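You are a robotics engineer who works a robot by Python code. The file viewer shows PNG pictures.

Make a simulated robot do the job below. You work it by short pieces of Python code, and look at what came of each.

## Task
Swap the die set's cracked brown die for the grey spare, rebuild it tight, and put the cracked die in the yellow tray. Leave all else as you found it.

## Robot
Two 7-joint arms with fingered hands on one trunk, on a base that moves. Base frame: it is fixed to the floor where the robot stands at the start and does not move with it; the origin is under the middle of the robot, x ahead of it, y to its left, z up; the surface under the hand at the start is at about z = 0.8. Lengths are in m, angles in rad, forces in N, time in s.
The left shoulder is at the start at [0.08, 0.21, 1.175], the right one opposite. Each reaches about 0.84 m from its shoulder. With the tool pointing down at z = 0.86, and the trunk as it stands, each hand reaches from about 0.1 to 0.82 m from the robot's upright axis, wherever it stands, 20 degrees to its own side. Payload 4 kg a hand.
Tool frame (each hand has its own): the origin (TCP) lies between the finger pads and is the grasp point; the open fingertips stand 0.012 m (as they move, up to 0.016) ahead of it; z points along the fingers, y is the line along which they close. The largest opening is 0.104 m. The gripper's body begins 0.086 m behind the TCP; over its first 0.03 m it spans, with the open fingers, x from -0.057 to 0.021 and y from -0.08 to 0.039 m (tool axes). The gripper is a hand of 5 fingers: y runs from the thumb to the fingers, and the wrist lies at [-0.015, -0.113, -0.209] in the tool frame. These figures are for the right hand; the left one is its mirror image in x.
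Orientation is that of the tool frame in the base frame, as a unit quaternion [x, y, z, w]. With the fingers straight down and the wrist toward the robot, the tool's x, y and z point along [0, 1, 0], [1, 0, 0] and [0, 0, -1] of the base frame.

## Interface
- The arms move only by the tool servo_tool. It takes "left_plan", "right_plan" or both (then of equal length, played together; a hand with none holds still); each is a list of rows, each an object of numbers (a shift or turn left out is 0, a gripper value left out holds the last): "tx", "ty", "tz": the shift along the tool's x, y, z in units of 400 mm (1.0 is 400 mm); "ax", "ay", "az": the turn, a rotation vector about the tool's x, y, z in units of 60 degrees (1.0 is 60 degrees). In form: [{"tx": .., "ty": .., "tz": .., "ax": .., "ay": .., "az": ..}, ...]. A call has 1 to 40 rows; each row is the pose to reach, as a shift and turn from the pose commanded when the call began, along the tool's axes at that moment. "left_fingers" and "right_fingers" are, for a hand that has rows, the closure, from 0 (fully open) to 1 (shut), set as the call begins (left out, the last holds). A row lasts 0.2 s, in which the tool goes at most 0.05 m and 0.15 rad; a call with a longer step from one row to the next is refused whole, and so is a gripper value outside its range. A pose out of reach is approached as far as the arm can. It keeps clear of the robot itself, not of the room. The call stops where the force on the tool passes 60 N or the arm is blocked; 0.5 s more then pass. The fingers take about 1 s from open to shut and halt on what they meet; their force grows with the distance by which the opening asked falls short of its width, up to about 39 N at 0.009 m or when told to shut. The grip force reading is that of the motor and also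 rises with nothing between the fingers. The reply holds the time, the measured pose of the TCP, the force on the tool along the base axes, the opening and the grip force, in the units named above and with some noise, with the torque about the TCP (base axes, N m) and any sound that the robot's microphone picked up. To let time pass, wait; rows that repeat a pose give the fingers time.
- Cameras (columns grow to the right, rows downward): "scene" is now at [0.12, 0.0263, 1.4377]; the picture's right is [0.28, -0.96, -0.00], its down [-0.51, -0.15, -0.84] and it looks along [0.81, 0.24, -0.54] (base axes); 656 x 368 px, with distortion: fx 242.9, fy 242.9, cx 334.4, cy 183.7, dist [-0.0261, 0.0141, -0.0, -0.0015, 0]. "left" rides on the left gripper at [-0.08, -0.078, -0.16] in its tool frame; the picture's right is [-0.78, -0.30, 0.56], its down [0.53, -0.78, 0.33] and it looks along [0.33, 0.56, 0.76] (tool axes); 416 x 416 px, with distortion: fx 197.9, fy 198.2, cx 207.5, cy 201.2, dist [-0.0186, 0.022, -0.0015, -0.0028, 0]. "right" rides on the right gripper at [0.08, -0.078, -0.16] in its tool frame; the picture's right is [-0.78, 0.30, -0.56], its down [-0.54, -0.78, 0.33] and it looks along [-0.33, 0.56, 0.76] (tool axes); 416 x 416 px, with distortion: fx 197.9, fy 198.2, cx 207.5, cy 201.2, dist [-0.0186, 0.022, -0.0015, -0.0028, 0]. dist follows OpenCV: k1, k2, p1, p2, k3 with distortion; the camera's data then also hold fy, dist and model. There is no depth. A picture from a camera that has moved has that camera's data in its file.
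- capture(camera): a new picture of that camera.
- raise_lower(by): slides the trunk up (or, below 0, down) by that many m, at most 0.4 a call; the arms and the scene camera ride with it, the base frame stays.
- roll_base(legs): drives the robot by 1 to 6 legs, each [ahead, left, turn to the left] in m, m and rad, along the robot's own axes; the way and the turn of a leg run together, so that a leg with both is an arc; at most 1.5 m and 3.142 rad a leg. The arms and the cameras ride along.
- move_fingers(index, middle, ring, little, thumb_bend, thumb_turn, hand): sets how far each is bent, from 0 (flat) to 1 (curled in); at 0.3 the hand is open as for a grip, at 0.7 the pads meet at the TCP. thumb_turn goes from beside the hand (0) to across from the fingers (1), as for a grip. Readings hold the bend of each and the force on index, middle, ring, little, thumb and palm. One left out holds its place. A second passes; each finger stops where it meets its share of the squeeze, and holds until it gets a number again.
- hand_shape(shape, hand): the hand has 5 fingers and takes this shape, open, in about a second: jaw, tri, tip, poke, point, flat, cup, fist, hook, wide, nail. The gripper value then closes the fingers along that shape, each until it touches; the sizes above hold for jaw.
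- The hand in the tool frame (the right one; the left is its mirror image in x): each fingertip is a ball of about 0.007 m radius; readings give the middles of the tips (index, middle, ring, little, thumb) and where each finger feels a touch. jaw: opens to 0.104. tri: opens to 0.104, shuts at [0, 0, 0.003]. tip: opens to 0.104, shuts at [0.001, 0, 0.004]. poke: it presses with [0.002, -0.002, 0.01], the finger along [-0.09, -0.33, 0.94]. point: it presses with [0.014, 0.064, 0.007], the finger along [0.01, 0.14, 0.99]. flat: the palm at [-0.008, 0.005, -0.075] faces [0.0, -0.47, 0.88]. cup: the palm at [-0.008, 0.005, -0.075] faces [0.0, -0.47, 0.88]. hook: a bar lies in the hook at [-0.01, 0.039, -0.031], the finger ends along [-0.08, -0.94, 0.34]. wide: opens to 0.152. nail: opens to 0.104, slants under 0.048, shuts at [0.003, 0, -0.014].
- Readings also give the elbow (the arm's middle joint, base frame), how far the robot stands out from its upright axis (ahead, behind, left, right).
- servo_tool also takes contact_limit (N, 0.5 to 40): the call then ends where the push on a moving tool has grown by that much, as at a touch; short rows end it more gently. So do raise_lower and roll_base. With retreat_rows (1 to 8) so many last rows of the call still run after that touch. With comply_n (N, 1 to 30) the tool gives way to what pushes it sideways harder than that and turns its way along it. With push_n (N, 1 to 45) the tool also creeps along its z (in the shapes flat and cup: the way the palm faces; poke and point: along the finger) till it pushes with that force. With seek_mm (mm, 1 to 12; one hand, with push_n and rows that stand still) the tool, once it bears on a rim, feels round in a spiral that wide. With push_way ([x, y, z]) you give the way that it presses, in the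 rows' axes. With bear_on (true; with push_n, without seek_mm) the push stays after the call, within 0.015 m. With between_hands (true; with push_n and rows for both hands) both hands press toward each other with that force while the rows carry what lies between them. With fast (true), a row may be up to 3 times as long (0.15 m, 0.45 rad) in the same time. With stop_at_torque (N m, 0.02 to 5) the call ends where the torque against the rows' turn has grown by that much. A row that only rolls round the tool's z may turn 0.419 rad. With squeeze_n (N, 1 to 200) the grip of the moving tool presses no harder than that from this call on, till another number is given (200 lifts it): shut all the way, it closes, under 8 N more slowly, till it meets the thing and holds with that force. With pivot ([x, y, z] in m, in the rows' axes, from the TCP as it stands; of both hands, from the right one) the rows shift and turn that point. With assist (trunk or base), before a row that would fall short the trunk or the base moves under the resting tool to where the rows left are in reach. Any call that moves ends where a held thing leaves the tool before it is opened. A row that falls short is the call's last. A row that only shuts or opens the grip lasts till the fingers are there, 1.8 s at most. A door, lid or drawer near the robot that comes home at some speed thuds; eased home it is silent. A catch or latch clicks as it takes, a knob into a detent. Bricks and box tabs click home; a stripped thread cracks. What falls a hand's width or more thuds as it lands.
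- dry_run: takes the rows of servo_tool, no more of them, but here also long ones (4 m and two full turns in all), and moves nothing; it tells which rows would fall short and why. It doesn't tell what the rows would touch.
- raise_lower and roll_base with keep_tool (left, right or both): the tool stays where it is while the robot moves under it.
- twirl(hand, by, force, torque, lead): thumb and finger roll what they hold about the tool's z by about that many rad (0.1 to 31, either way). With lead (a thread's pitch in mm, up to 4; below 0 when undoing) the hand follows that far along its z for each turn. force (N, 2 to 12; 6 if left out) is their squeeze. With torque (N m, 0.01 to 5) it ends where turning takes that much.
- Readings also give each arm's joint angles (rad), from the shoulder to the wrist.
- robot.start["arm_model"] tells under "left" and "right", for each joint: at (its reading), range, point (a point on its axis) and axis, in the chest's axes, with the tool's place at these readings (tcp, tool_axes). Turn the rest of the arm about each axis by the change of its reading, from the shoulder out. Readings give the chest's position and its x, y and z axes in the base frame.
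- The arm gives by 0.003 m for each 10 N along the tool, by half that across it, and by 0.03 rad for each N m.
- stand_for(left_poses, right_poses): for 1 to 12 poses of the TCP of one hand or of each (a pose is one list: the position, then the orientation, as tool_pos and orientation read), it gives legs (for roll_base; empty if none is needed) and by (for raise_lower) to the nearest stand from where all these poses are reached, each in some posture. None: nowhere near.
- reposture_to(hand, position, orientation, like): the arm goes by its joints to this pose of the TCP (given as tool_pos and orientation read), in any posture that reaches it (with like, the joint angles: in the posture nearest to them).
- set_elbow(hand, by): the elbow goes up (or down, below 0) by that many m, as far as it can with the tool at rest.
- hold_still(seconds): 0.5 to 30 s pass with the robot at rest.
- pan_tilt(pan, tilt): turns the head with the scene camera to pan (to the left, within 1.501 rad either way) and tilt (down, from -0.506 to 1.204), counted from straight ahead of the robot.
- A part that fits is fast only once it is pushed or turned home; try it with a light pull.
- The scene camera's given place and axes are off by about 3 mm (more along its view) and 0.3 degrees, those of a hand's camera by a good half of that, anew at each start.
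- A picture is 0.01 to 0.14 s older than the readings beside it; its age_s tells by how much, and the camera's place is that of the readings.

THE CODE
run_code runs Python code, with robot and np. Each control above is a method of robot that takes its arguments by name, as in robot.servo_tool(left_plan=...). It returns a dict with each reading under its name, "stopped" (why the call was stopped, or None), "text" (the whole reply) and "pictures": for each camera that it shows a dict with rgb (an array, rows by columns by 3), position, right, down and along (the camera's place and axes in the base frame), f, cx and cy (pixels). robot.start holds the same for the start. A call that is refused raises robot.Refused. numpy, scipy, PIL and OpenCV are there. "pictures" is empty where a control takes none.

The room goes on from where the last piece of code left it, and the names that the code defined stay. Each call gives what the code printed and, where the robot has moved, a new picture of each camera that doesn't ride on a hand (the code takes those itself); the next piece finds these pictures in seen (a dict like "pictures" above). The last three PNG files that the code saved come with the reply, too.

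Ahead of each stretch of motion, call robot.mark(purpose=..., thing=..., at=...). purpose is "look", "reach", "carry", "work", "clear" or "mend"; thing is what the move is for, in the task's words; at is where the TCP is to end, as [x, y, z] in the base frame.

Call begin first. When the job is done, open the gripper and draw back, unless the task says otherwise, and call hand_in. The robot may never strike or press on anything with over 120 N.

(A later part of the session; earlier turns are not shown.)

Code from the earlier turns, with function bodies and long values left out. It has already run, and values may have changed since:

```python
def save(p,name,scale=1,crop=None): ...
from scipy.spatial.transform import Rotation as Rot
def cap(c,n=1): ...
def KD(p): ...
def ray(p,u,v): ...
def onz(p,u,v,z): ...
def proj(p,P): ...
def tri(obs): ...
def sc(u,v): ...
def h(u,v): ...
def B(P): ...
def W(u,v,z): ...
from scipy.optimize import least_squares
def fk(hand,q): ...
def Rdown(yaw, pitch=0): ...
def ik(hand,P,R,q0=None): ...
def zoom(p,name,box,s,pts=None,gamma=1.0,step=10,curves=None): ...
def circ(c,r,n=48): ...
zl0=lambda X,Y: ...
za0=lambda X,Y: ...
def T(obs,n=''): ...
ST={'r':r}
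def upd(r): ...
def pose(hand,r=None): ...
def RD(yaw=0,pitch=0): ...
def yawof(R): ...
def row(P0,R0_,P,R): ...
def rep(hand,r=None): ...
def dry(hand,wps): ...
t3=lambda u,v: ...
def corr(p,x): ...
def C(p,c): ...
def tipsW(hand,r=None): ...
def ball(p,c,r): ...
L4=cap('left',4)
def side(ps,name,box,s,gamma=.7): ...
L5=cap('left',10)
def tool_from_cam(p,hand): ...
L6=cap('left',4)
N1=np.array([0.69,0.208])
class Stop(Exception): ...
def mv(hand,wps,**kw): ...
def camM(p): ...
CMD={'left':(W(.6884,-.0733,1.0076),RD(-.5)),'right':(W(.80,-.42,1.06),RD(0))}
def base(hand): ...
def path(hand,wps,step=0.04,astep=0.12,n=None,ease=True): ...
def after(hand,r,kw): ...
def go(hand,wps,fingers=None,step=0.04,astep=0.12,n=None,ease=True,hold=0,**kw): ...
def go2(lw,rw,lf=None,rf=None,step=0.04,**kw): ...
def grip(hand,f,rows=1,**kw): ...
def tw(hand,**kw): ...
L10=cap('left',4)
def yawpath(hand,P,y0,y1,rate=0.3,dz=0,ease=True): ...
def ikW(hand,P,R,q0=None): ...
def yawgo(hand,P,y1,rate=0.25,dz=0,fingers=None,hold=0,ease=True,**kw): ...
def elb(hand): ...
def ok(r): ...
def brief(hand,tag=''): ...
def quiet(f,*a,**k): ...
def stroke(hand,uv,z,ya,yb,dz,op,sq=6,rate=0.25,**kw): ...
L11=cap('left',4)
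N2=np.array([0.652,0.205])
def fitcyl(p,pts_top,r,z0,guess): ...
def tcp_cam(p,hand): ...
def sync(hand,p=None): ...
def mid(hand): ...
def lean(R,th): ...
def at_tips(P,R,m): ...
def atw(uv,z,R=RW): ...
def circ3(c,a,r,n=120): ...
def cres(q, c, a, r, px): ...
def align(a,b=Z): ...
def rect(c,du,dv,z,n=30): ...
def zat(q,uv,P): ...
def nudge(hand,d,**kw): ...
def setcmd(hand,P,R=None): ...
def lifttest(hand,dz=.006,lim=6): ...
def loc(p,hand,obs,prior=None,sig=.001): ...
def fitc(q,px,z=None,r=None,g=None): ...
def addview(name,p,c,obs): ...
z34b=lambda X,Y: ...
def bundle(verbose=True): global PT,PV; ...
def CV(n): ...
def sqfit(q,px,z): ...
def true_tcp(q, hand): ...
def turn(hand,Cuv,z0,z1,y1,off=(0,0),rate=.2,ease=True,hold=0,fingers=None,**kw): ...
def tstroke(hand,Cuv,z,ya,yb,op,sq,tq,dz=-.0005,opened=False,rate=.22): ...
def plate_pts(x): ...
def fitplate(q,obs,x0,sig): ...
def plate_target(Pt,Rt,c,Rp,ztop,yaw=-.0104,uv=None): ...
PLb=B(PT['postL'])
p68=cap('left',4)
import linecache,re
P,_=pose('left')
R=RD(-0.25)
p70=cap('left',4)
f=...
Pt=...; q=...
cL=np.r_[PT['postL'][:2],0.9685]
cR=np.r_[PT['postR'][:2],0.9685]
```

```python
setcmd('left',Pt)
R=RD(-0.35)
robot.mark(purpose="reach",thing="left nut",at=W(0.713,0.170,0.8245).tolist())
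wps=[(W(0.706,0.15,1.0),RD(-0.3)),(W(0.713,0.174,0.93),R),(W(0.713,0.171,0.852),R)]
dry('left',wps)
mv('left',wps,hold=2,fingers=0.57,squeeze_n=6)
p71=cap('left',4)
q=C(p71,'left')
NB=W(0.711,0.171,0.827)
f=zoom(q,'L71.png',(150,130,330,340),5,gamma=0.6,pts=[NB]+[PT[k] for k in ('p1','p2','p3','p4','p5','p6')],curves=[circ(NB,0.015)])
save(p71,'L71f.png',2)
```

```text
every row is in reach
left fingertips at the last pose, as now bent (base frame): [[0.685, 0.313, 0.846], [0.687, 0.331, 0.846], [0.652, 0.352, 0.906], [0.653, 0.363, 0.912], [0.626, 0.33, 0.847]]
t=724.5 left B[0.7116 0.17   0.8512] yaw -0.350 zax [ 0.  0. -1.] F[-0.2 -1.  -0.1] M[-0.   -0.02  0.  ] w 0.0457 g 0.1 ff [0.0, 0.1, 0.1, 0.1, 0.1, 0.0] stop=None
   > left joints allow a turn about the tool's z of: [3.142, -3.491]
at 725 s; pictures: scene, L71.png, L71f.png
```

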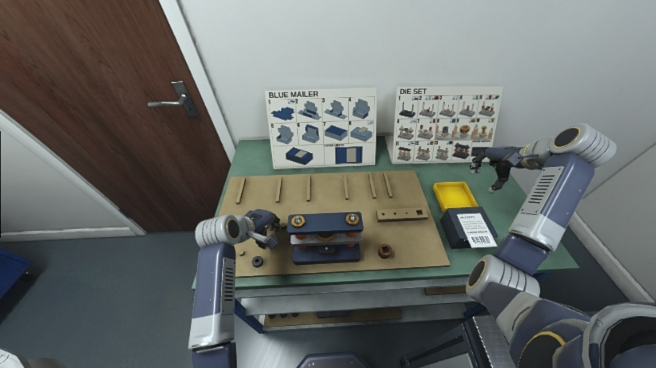

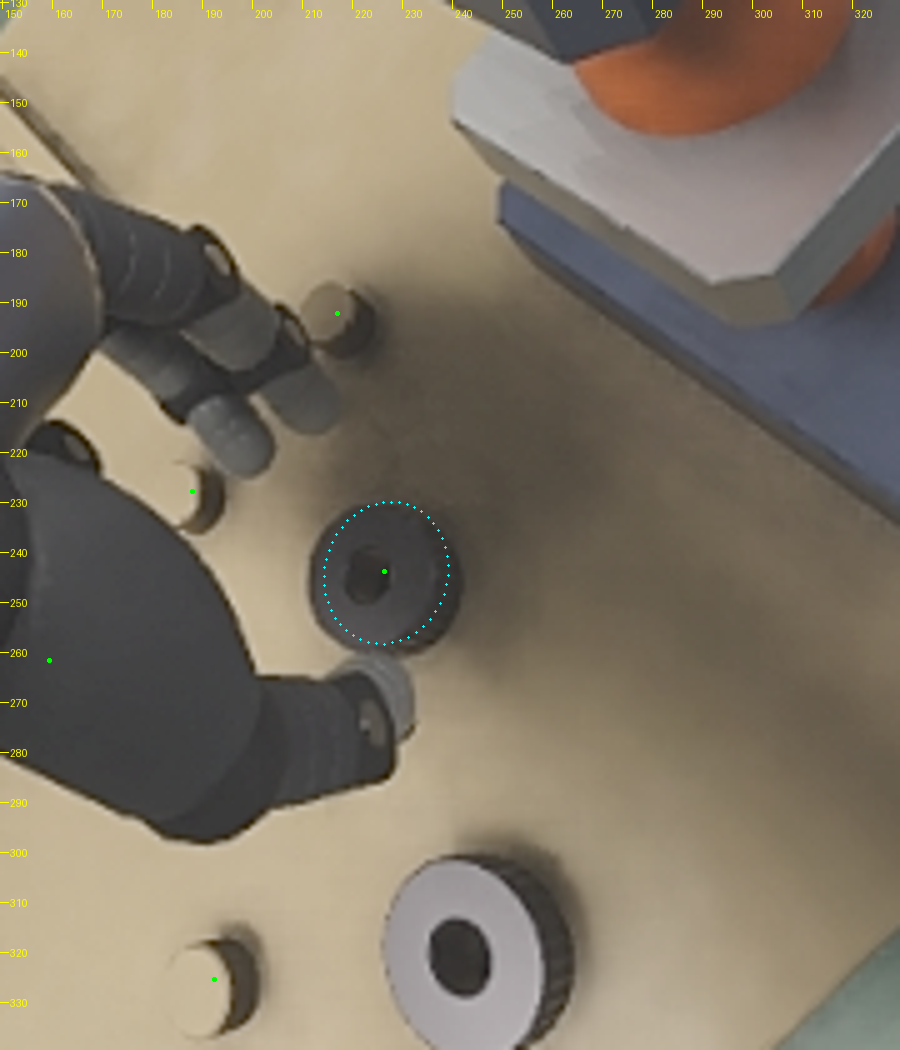

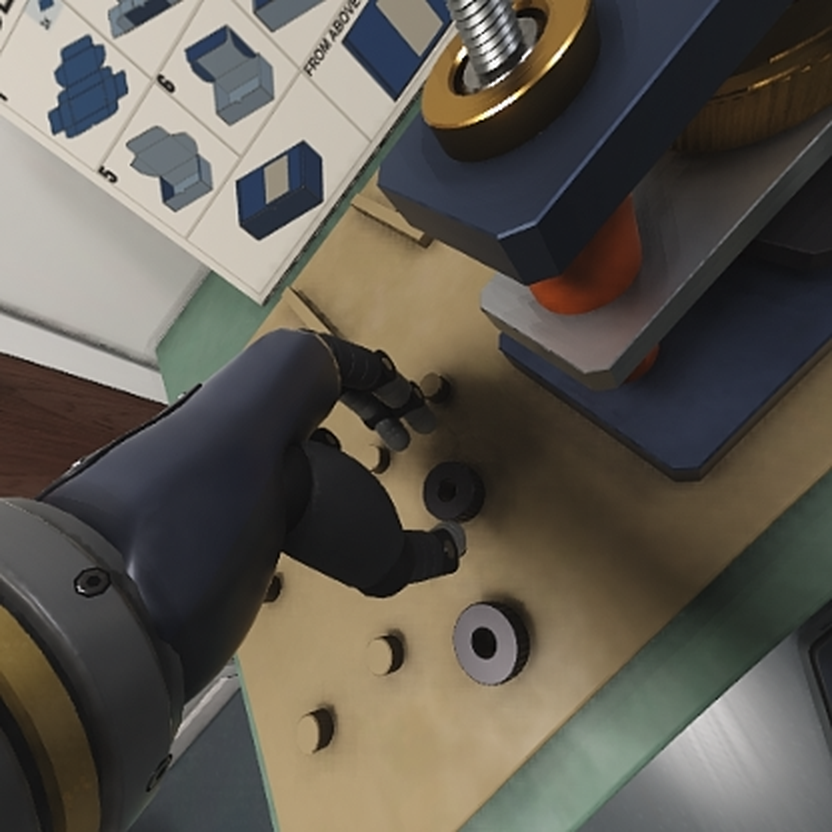

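```python
q71,Pt,Rt=loc(p71,'left',{'p6':f(328,313),'p5':f(177,495),'p2':f(198,990),'p1':h(310,732)})
q70=dict(C(p70,'left'));q70['position']=q70['position']+W(0.001,-0.0006,0)
q68=dict(C(p68,'left'));q68['position']=q68['position']+W(0.0002,0.0007,0.0009)
n1=T([(q71,*f(368,576)),(q68,368/8+180-.5,783/8+190-.5)],'n1')
n2=T([(q71,*f(460,958)),(q70,*h(466,664)),(q68,*h(465,663))],'n2')
c1,r1=fitc(q71,[f(308,580),f(325,525),f(375,502),f(436,570),f(320,625),f(365,650)],z=0.827)
c2,r2=fitc(q71,[f(383,940),f(400,880),f(455,856),f(520,890),f(545,970),f(400,1005)],z=0.827)
print(B(onz(q71,*f(368,576),.827)),B(onz(q71,*f(460,958),.827)))
f3=zoom(q71,'L71.png',(200,220,280,350),8,gamma=0.5,pts=[n1,n2],curves=[circ(n1,0.015),circ(n1-[0,0,.014],0.015),circ(n2,0.015),circ(n2-[0,0,.014],0.015),circ(n2,0.0057)])
```

```text
loc [0.7118 0.1695 0.8511] shift [ 0.0001 -0.0018 -0.0031] res px [-0.4  0.3  0.7 -0.2  0.4 -0.3 -0.5  0.1]
n1 [0.7113 0.1718 0.8289] [array([-0.8,  0. ]), array([0.4, 0. ])]
n2 [0.6495 0.2052 0.8258] [array([-0.5, -0.1]), array([ 0.2, -0. ]), array([0.1, 0.1])]
circle [0.7118 0.1711 0.827 ] 0.0156 rms mm 0.25
circle [0.6496 0.2036 0.827 ] 0.0154 rms mm 0.22
[0.7116 0.1716 0.827 ] [0.6489 0.2044 0.827 ]
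at 725 s; pictures: L71.png
```

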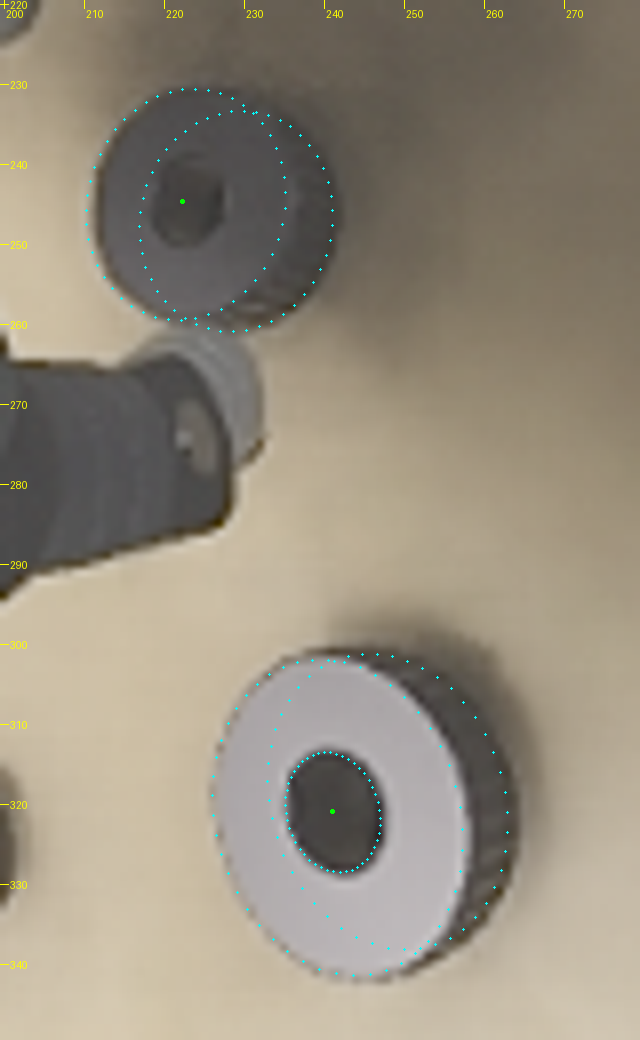

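```python
print(ST['r']['left_fingertips'])
setcmd('left',Pt)
NL=W(0.7117,0.1712,0.827);NR=W(0.6495,0.2044,0.8263)
R=RD(-0.35)
G=NL+R@np.array([0,0.001,0]);G[2]=0.8252
r=go('left',[(G,R)],step=0.005,ease=False,contact_limit=3)
grip('left',1.0,squeeze_n=7)
print(ST['r']['left_fingertips'],ST['r'].get('left_touch'))
p72=cap('left',4)
q=C(p72,'left')
f=zoom(q,'L72.png',(180,190,260,280),10,gamma=0.5,pts=[NL],curves=[circ(NL,0.0155),circ(NL-[0,0,.014],0.0155)])
```

```text
[[-0.0084, 0.0306, 0.0042], [0.0085, 0.0299, 0.0037], [0.0247, -0.0073, -0.056], [0.0359, -0.0078, -0.0616], [-0.0002, -0.0303, 0.0023]]
t=726.1 left B[0.7129 0.1721 0.8266] yaw -0.350 zax [ 0.  0. -1.] F[ 0.2 -0.7  0.1] M[-0.01  0.02  0.  ] w 0.0457 g 0.1 ff [0.0, 0.0, 0.1, 0.0, 0.0, 0.0] stop=None
   > left joints allow a turn about the tool's z of: [2.793, -3.491]
t=727.6 left B[0.7129 0.1721 0.8266] yaw -0.350 zax [ 0.  0. -1.] F[-0.4 -0.5  0.8] M[-0.04 -0.    0.  ] w 0.0262 g 3.9 ff [0.8, 1.6, 0.1, 0.1, 2.5, 0.1] stop=None
   > left joints allow a turn about the tool's z of: [2.793, -3.491]
[[-0.009, 0.0176, 0.004], [0.008, 0.0185, 0.0043], [0.0247, -0.0073, -0.056], [0.0359, -0.0078, -0.0616], [-0.0004, -0.0228, 0.0029]] [[-0.0059, 0.0124, 0.0042], [0.0061, 0.0139, 0.0033], None, None, [0.0013, -0.0168, 0.0027]]
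at 728 s; pictures: scene, L72.png
```

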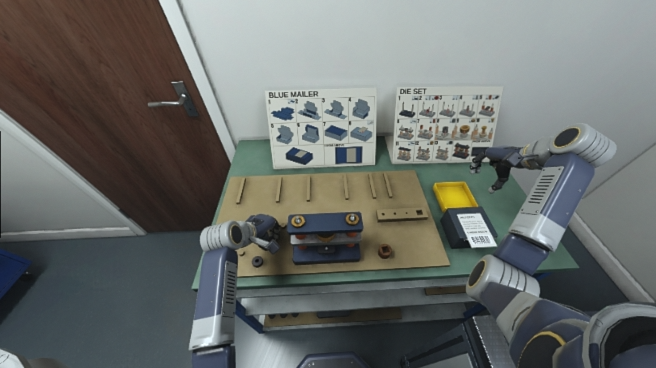

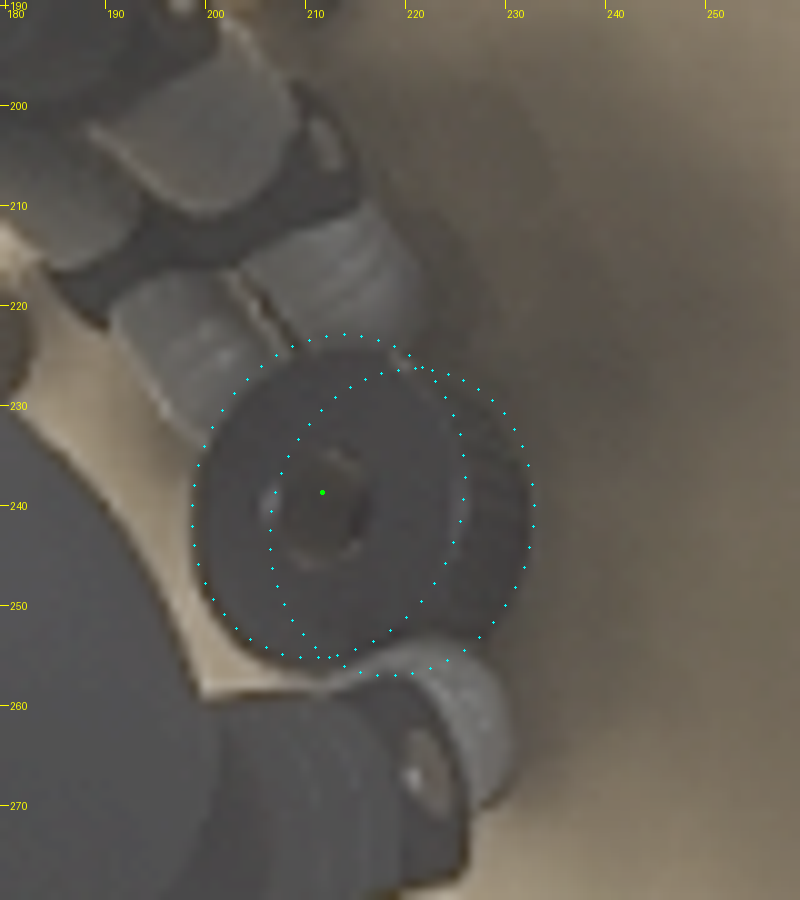

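```python
YA=0.4;R=RD(YA)
off=R@np.array([0,0.001,0])
robot.mark(purpose="carry",thing="left nut onto the left post",at=(W(PLb[0],PLb[1],0.9915)+off).tolist())
P,R0=base('left')
wps=[(P+[0,0,0.025],R0),(W(0.708,0.168,0.93),RD(-0.33)),(W(0.70,0.145,1.005),RD(-0.15)),(W(0.692,0.09,1.022),RD(0.25)),(W(PLb[0],PLb[1],1.014)+off,R)]
dry('left',wps)
mv('left',wps,hold=2,squeeze_n=7,step=0.035);elb('left')
print(ST['r']['left_fingertips'],ST['r'].get('left_touch'))
p73=cap('left',4)
q=C(p73,'left')
f=zoom(q,'L73.png',(185,205,275,285),10,gamma=0.6,pts=[PT['postL']],curves=[circ(cL,0.0166)])
save(p73,'L73f.png',2)
```

```text
every row is in reach
left fingertips at the last pose, as now bent (base frame): [[0.677, 0.229, 1.009], [0.668, 0.243, 1.009], [0.636, 0.242, 1.069], [0.629, 0.25, 1.075], [0.638, 0.212, 1.01]]
t=730.7 left B[0.6919 0.0713 1.0131] yaw 0.401 zax [ 0.003 -0.003 -1.   ] F[ 0.5 -0.  -1. ] M[0.04 0.03 0.  ] w 0.0241 g 7.2 ff [2.3, 4.1, 0.0, 0.0, 6.2, 0.0] stop=None
   > left joints allow a turn about the tool's z of: [4.363, -2.618]
elbow [0.3864 0.1158 1.0044] [-0.85, 0.496, 0.363, 1.871, -0.681, -1.801, 0.553]
[[-0.0075, 0.0181, 0.0041], [0.009, 0.0173, 0.0048], [0.0256, -0.0046, -0.0651], [0.0378, -0.0054, -0.0704], [0.0009, -0.022, 0.003]] [[-0.006, 0.0133, 0.0037], [0.0061, 0.0146, 0.0032], None, None, [0.0009, -0.0163, 0.0029]]
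at 731 s; pictures: scene, L73.png, L73f.png
```

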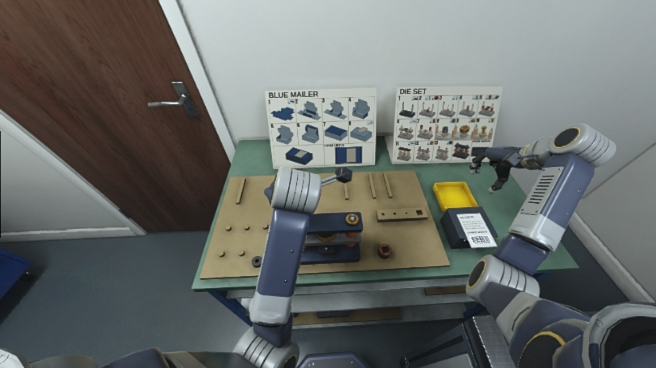

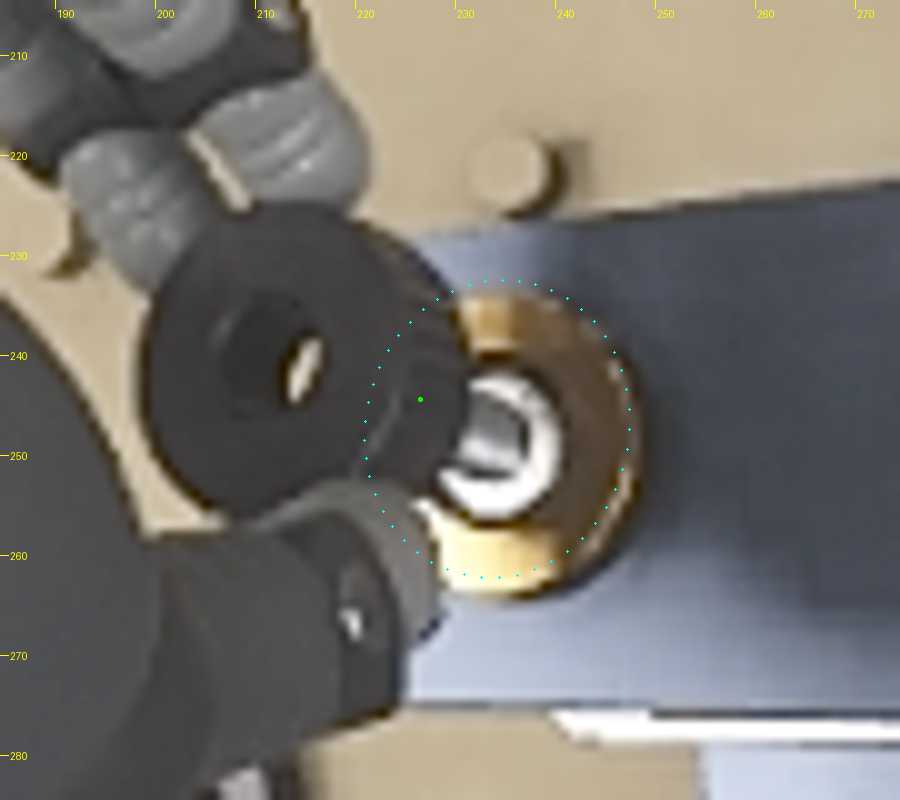

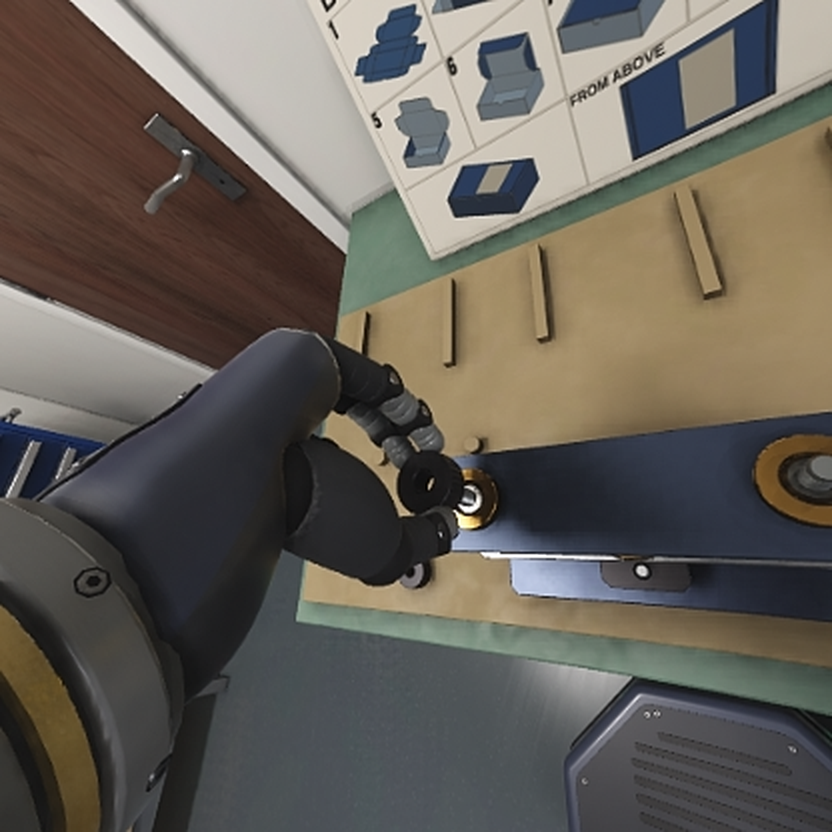

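```python
fr=zoom(q,'Lb.png',(385,210,416,255),16,gamma=0.8,step=5)
q73,Pt,Rt=loc(p73,'left',{'postR':h(821,467),'pin':h(642,571),'p6':f(507,170)})
fn=zoom(q73,'La.png',(195,220,250,268),16,gamma=0.4,step=5,pts=[PT['postL']],curves=[circ(np.r_[PT['postL'][:2],0.9675],0.008)])
```

```text
loc [0.6916 0.0697 1.0145] shift [ 0.0014 -0.0013  0.0018] res px [ 0.5  0.2 -1.2 -0.6  0.4 -0. ]
at 731 s; pictures: Lb.png, La.png
```

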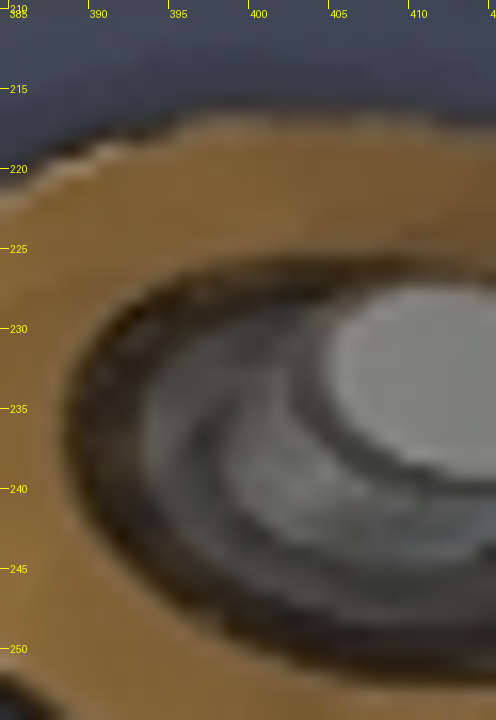

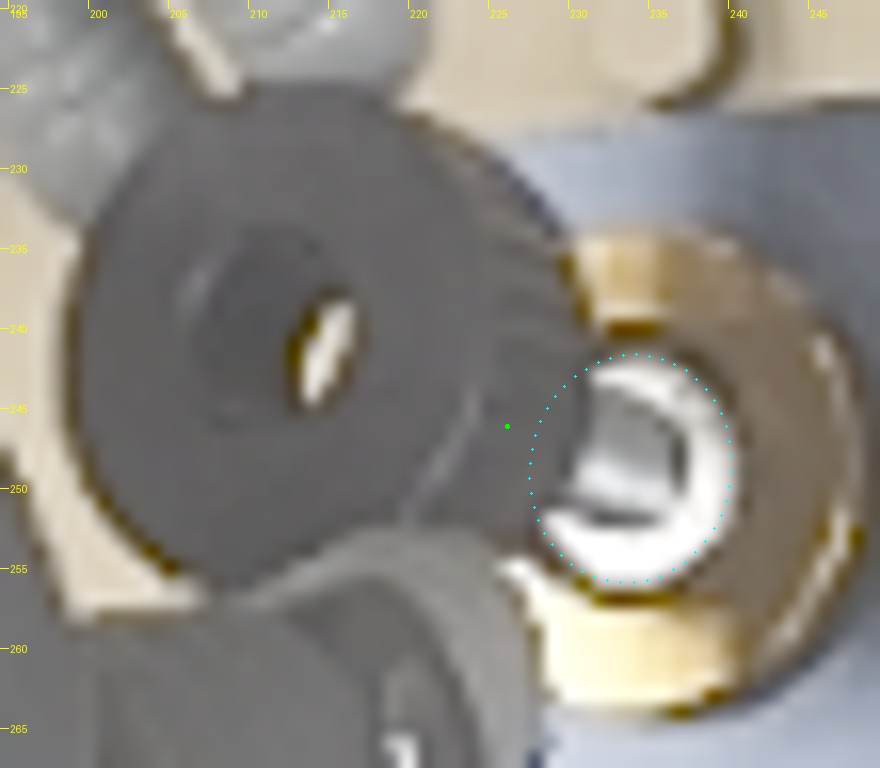

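```python
def fitnut(q,top,bot,Pt,r=0.0153,hh=0.014,ztop=0.001):
    top=np.array(top);bot=np.array(bot)
    def geom(x):
        c=x[:3];Rr=Rot.from_rotvec([x[3],x[4],0]).as_matrix()
        ring=circ([0,0,0],r,360)
        return c+ring@Rr.T, c+(ring-[0,0,hh])@Rr.T, Rr
    def sd(pp,pts):
        out=[]
        for p_ in pts:
            d=np.linalg.norm(pp-p_,axis=1);i=d.argmin();t=pp[(i+1)%len(pp)]-pp[i-1];t/=np.linalg.norm(t)
            out.append(t[0]*(p_-pp[i])[1]-t[1]*(p_-pp[i])[0])
        return np.array(out)
    def fn_(x):
        a,b,_=geom(x)
        return np.r_[sd(proj(q,a),top)/.3,sd(proj(q,b),bot)/.3,(x[2]-Pt[2]-ztop)/.001,x[3:]/.1]
    s=least_squares(fn_,np.r_[Pt+[0,0,ztop],0,0],x_scale=[1e-3]*3+[.05]*2,diff_step=None)
    a,b,Rr=geom(s.x)
    print('nut top',B(s.x[:3]),'bottom',B(b.mean(0)),'axis',B(Rr[:,2]).round(3),'res',(s.fun[:-3]*.3).round(1))
    return s.x[:3],b.mean(0),a,b
top=[fn(66,370),fn(78,260),fn(130,170),fn(200,108),fn(300,80),fn(90,490),fn(160,565),fn(225,592),fn(478,400),fn(430,480)]
bot=[fn(500,165),fn(555,230),fn(585,320),fn(588,400),fn(572,470),fn(535,520)]
ct,cbm,a,b=fitnut(q73,top,bot,Pt)
print(B(Pt),RD(YA).T@(ct-Pt),RD(YA).T@(cbm-Pt))
fn=zoom(q73,'La.png',(195,220,250,268),16,gamma=0.4,step=5,pts=[PT['postL'],ct,cbm],curves=[a[::8],b[::8],circ(cbm,0.006),circ(ct,0.006)])
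```

```text
nut top [0.6906 0.0716 1.0135] bottom [0.6906 0.0718 0.9995] axis [ 0.002 -0.017  1.   ] res [-0.6 -0.2 -0.1  0.1  0.2 -0.2 -0.1  0.3  0.3 -0.2 -0.  -0.4 -0.4 -0.2
  0.1 -0.3]
[0.6916 0.0697 1.0145] [ 0.0021 -0.0002  0.0009] [ 0.0024 -0.0002  0.0149]
at 731 s; pictures: La.png
```

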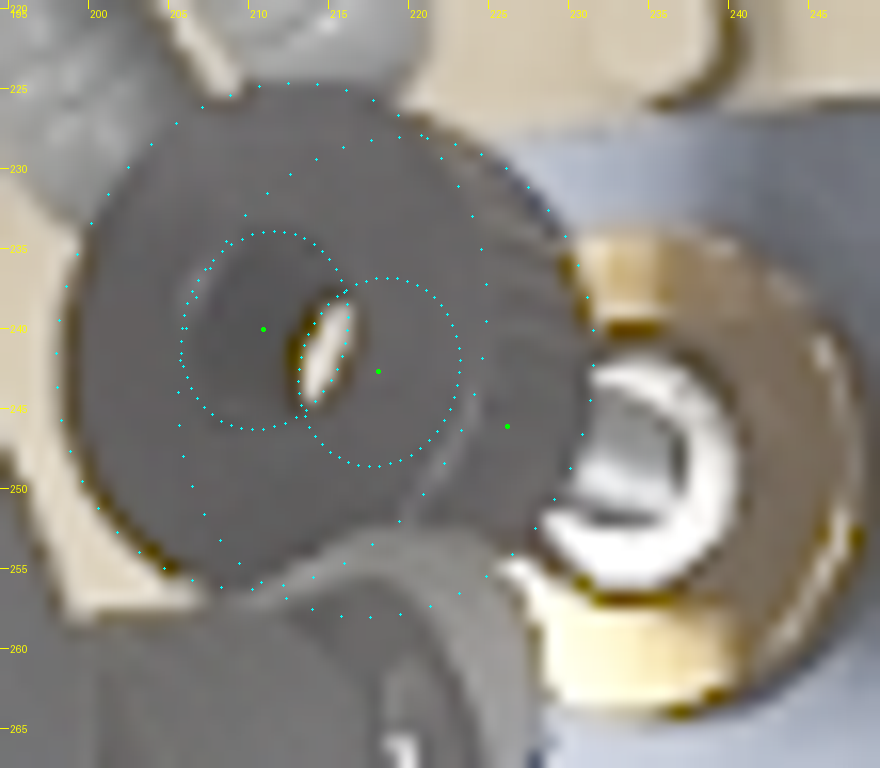

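```python
setcmd('left',Pt)
P1=Pt+W(-0.0011,-0.0004,0)
Pa=P1.copy();Pa[2]=1.004
Pb=P1.copy();Pb[2]=0.988
r=go('left',[(Pa,R),(Pb,R)],step=0.002,ease=False,contact_limit=2.5,squeeze_n=7)
print(ST['r']['left_fingertips'])
p74=cap('left',4)
q=C(p74,'left')
f=zoom(q,'L74.png',(185,205,265,285),10,gamma=0.5,pts=[PT['postL']],curves=[circ(cL,0.0166),circ(np.r_[cL[:2],0.9925],0.0153)])
```

```text
t=733.9 left B[0.6905 0.0694 0.9916] yaw 0.401 zax [ 0.003 -0.003 -1.   ] F[ 0.6 -2.  -0.7] M[-0.01  0.   -0.01] w 0.0242 g 6.6 ff [2.8, 3.3, 0.0, 0.1, 6.3, 0.0] stop=stopped in row 13 (left hand): the force on the tool changed by as much as was asked; the commanded pose now lies on the row's line, as far along as the tool got
   > left joints allow a turn about the tool's z of: [4.363, -2.793]
   > stopped in row 13 (left hand): the force on the tool changed by as much as was asked; the commanded pose now lies on the row's line, as far along as the tool got
[[-0.0092, 0.0183, 0.0034], [0.009, 0.0173, 0.0048], [0.0256, -0.0046, -0.0651], [0.0378, -0.0054, -0.0704], [-0.0013, -0.0219, 0.0029]]
at 734 s; pictures: scene, L74.png
```

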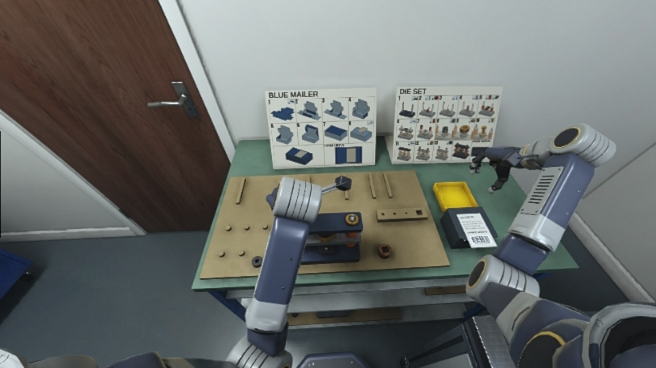

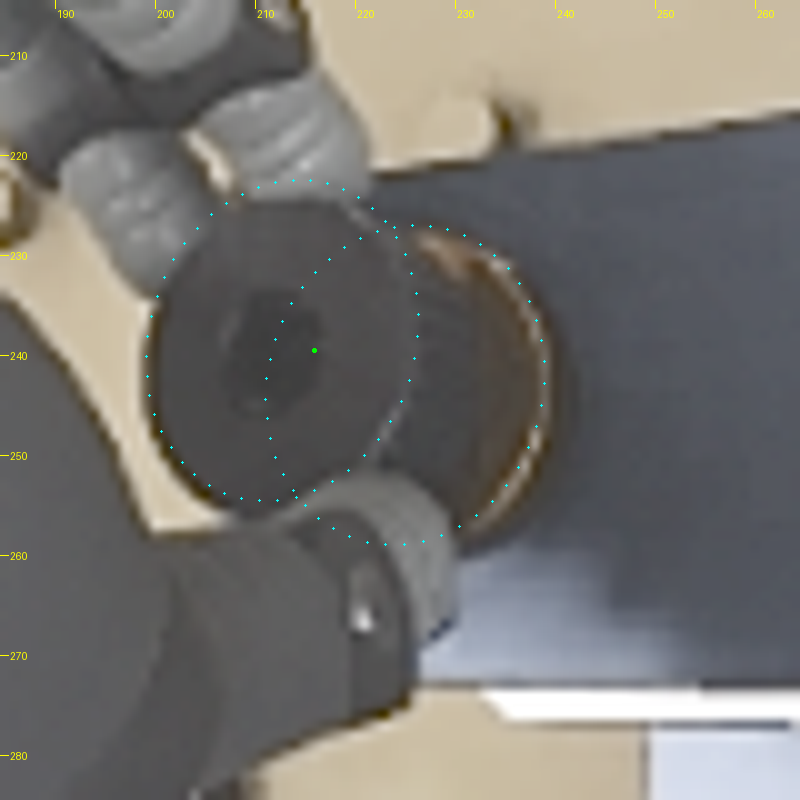

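```python
setcmd('left',W(0.6905,0.0693,0.9915),RD(YA))
AX=np.array([0.6897,0.0689])
robot.mark(purpose="work",thing="left nut: screw on",at=W(*AX,0.9825).tolist())
print(robot.dry_run(left_plan=yawpath('left',W(*AX,0.9915),YA,-1.7,rate=0.11))['text'])
r=yawgo('left',W(*AX,0.9915),-1.7,rate=0.2,dz=-0.0016,squeeze_n=7,stop_at_torque=0.15);elb('left')
print(ST['r']['left_fingertips'])
p75=cap('left',4)
q=C(p75,'left')
f=zoom(q,'L75.png',(185,205,265,285),10,gamma=0.5,pts=[PT['postL']],curves=[circ(cL,0.0166),circ(np.r_[cL[:2],0.9918],0.0153)])
```

```text
every row is in reach
left fingertips at the last pose, as now bent (base frame): [[0.648, 0.205, 0.988], [0.666, 0.207, 0.988], [0.679, 0.232, 1.057], [0.691, 0.233, 1.062], [0.652, 0.246, 0.988]]
t=736.4 left B[0.6889 0.07   0.9901] yaw -1.708 zax [ 0.006 -0.003 -1.   ] F[ 0.3 -1.3 -0.8] M[0.01 0.03 0.  ] w 0.0261 g 6.9 ff [3.0, 4.7, 0.0, 0.0, 5.8, 0.0] stop=None
   > left joints allow a turn about the tool's z of: [2.269, -4.887]
elbow [0.4721 0.2098 1.0259] [-0.012, 0.646, -0.079, 1.484, 0.789, -2.014, -1.234]
[[-0.0089, 0.0175, 0.0033], [0.0076, 0.0177, 0.0044], [0.0256, -0.0046, -0.0651], [0.0378, -0.0054, -0.0704], [0.0002, -0.0221, 0.0026]]
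at 736 s; pictures: scene, L75.png
```

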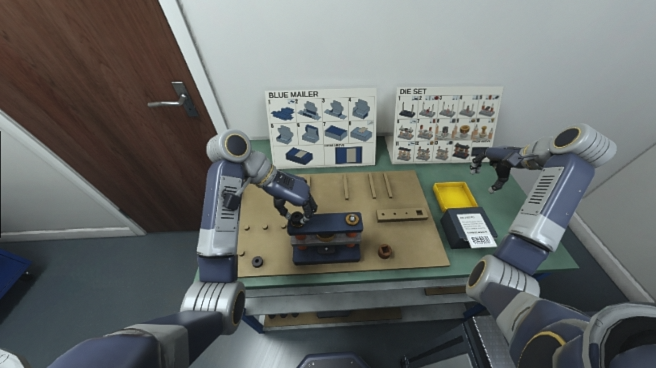

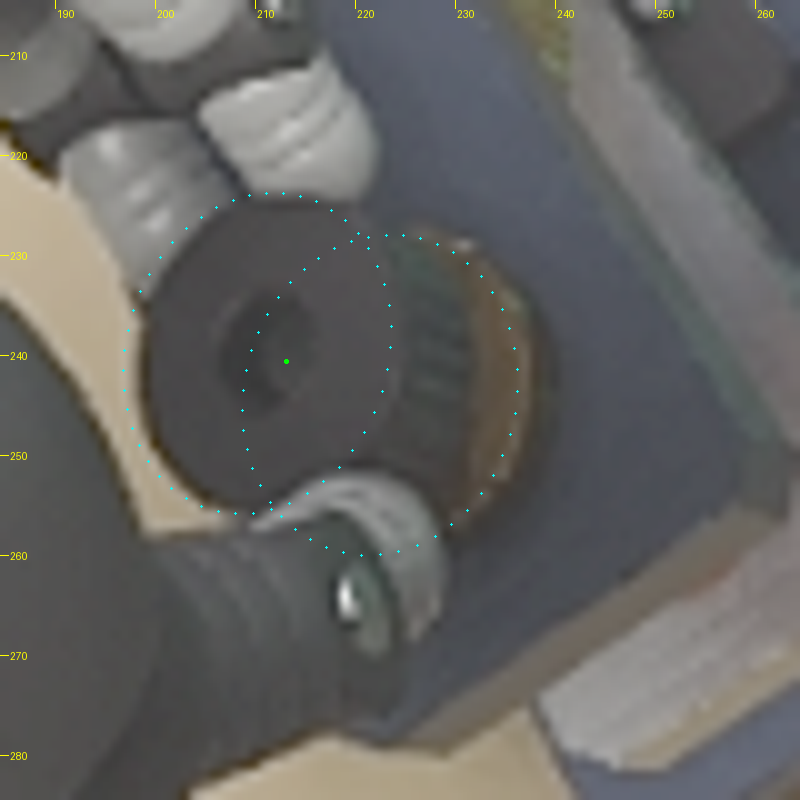

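```python
def yg(hand,P,y1,rate,fingers,dz=0,**kw):
    y0=yawof(base(hand)[1])
    rows=[dict(tx=0.)]+yawpath(hand,P,y0,y1,rate,dz,True)
    r=upd(robot.servo_tool(**{hand+'_plan':rows,hand+'_fingers':float(fingers)},**kw));after(hand,r,kw);return r
def pstroke(hand,uv,z,ya,yb,op=0.62,sq=8,tq=0.12,dz=-0.001,rate=0.22):
    ok(yg(hand,W(*uv,z),ya,0.27,op,squeeze_n=sq))
    w0=ST['r'][hand+'_gripper_width']
    r=yg(hand,W(*uv,z),yb,rate,1.0,dz=dz,squeeze_n=sq,stop_at_torque=tq);brief(hand,f'open {w0}')
    if r['stopped']: CMD[hand]=(W(*uv,z+dz/2),RD(yawof(pose(hand)[1])))
    return r
r=pstroke('left',AX,0.9897,0.5,-1.5,dz=-0.0015);elb('left');print(ST['r']['left_fingertips'])
r=lifttest('left',dz=0.004,lim=3);print(ST['r']['left_fingertips'])
p76=cap('left',4)
q=C(p76,'left')
f=zoom(q,'L76.png',(185,205,265,285),10,gamma=0.5,pts=[PT['postL']],curves=[circ(cL,0.0166),circ(np.r_[cL[:2],0.9912],0.0153)])
```

```text
open 0.039 t=742.9 B[0.6889 0.0685 0.9919] yaw -1.50 F[ 2.8 -1.9  4.9] M[-0.13  0.01  0.04] w 0.0192 ff [7.4, 5.6, 0.0, 0.0, 3.0, 0.0] el [0.46 0.21 1.02] None []
elbow [0.4557 0.2145 1.0179] [0.012, 0.585, -0.091, 1.585, 0.764, -1.925, -1.061]
[[-0.0088, 0.0129, 0.0029], [0.0087, 0.0147, 0.0032], [0.0253, -0.0046, -0.0665], [0.0362, -0.0064, -0.0697], [-0.0003, -0.015, 0.0016]]
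lift t=744.3 B[0.6903 0.0697 0.992 ] yaw -1.50 F[ 1.  -0.7 -1.2] M[-0.01  0.03 -0.02] w 0.0189 ff [3.9, 4.4, 0.0, 0.0, 2.9, 0.1] el [0.46 0.21 1.02] stopped in row 4 (left hand): the force on the tool changed by as much as was asked; the commanded pose now lies on the row's line, as far along as the tool got []
[[-0.0088, 0.0129, 0.0029], [0.0087, 0.0144, 0.004], [0.0253, -0.0046, -0.0665], [0.0362, -0.0064, -0.0697], [-0.0003, -0.015, 0.0016]]
at 744 s; pictures: scene, L76.png
```

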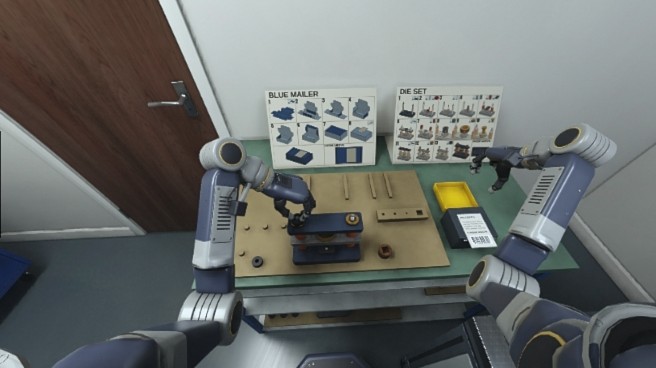

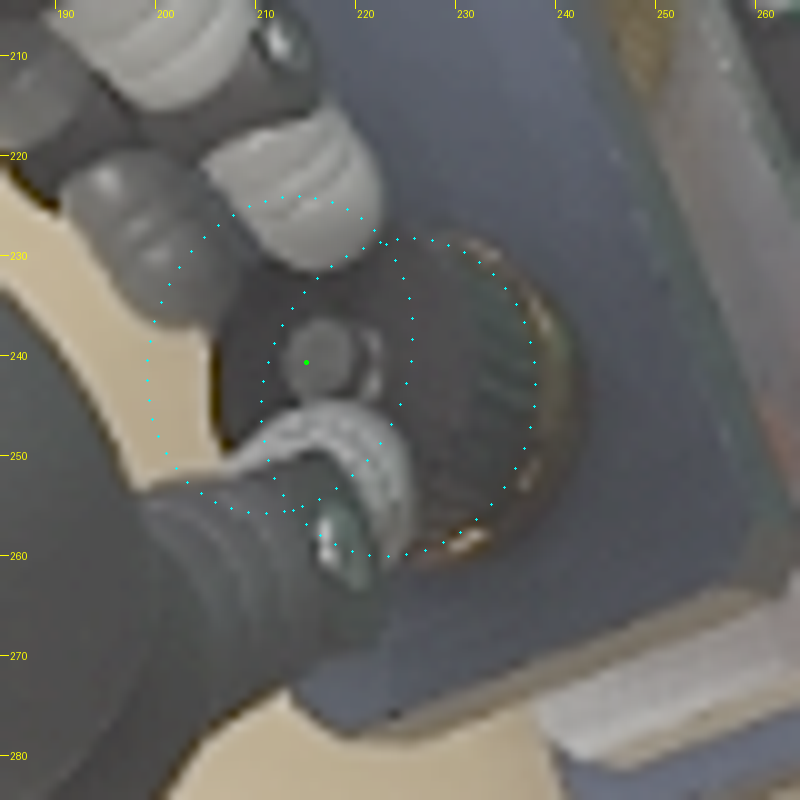

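```python
p77=cap('left',8)
side([L4,L5,L6],'a.png',(190,210,255,275),7,gamma=.45)
side([L10,L11,p77],'b.png',(190,210,255,275),7,gamma=.45)
for n in ('L4','L5','L6','L10','L11','p77'):
    print(n,B(tcp_cam(globals()[n],'left')[0]))
save(p77,'l.png',2)
```

```text
L4 [0.6889 0.0726 0.9788]
L5 [0.6904 0.0705 0.9853]
L6 [0.6876 0.0714 0.9955]
L10 [ 0.687  -0.073   0.9892]
L11 [ 0.6867 -0.0744  1.0031]
p77 [0.6884 0.0696 0.9919]
at 744 s; pictures: a.png, b.png, l.png
```

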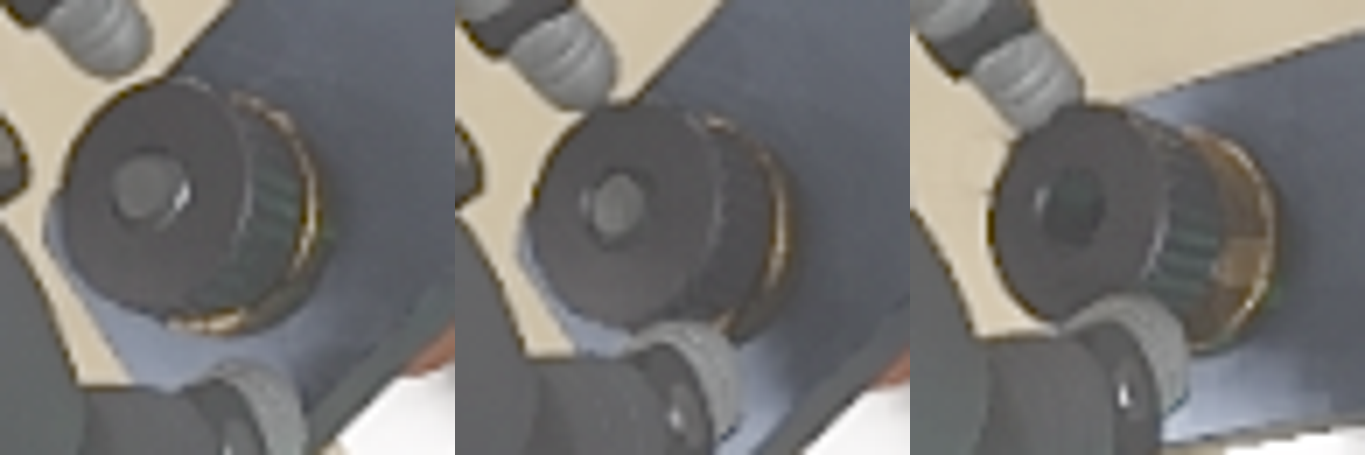

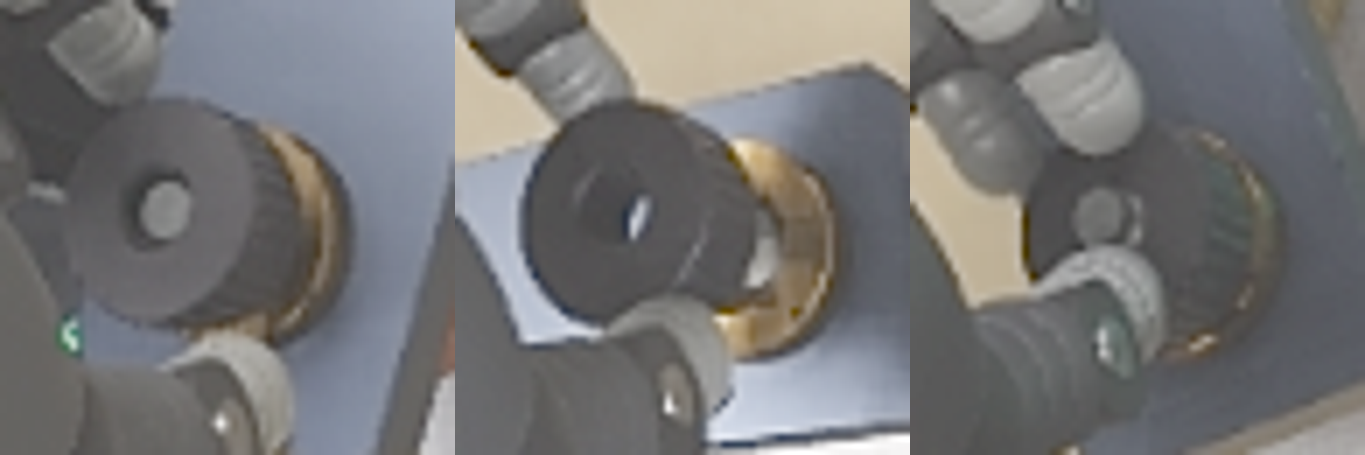

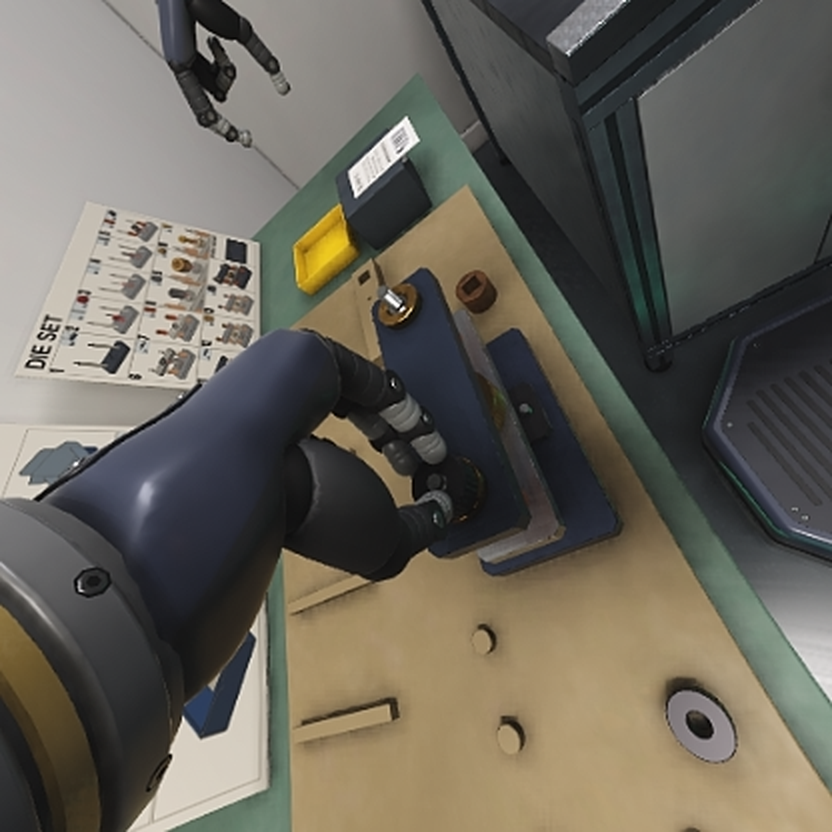

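```python
P,_=pose('left');setcmd('left',W(*AX,0.9912),RD(-1.5))
robot.mark(purpose="mend",thing="left nut: regrip lower and check the thread",at=W(*AX,0.981).tolist())
r=ok(yg('left',W(*AX,0.9805),0.5,0.25,0.6,squeeze_n=8));rep('left')
p78=cap('left',6)
ok(grip('left',1.0,squeeze_n=8));print(ST['r']['left_fingertips'])
p79=cap('left',6)
r=lifttest('left',dz=0.005,lim=3);print(ST['r']['left_fingertips']);rep('left')
p80=cap('left',6)
side([p78,p79,p80],'b.png',(190,210,255,275),7,gamma=.45)
```

```text
t=747.2 left B[0.689  0.0708 0.9831] yaw 0.505 zax [ 0.008 -0.013 -1.   ] F[-0.1 -1.2  0.2] M[-0.02 -0.03  0.03] w 0.0406 g 0.1 ff [0.0, 0.0, 0.0, 0.1, 0.1, 0.0] stop=None
   > left joints allow a turn about the tool's z of: [4.538, -2.618]
t=749.0 left B[0.6882 0.0718 0.981 ] yaw 0.503 zax [ 0.006 -0.015 -1.   ] F[-0.3 -0.   1. ] M[0.03 0.03 0.01] w 0.0241 g 7.2 ff [4.0, 2.7, 0.0, 0.1, 6.5, 0.0] stop=None
   > left joints allow a turn about the tool's z of: [4.363, -2.618]
[[-0.0085, 0.0183, 0.0036], [0.0087, 0.0192, 0.0032], [0.0249, -0.0057, -0.063], [0.0361, -0.0064, -0.0691], [0.0, -0.0214, 0.0036]]
lift t=750.1 B[0.6882 0.0697 0.9858] yaw 0.50 F[-0.5 -0.4 -1.5] M[-0.01 -0.02 -0.02] w 0.0243 ff [4.2, 2.9, 0.0, 0.1, 6.7, 0.0] el [0.4  0.17 1.  ] None []
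[[-0.0084, 0.0193, 0.0051], [0.0089, 0.0195, 0.0042], [0.0246, -0.0056, -0.0659], [0.0364, -0.0051, -0.0707], [0.0, -0.0214, 0.0036]]
t=750.1 left B[0.6882 0.0697 0.9858] yaw 0.501 zax [ 0.005 -0.014 -1.   ] F[-0.5 -0.4 -1.5] M[-0.01 -0.02 -0.02] w 0.0243 g 7.7 ff [4.2, 2.9, 0.0, 0.1, 6.7, 0.0] stop=None
   > left joints allow a turn about the tool's z of: [4.538, -2.618]
at 750 s; pictures: scene, b.png
```

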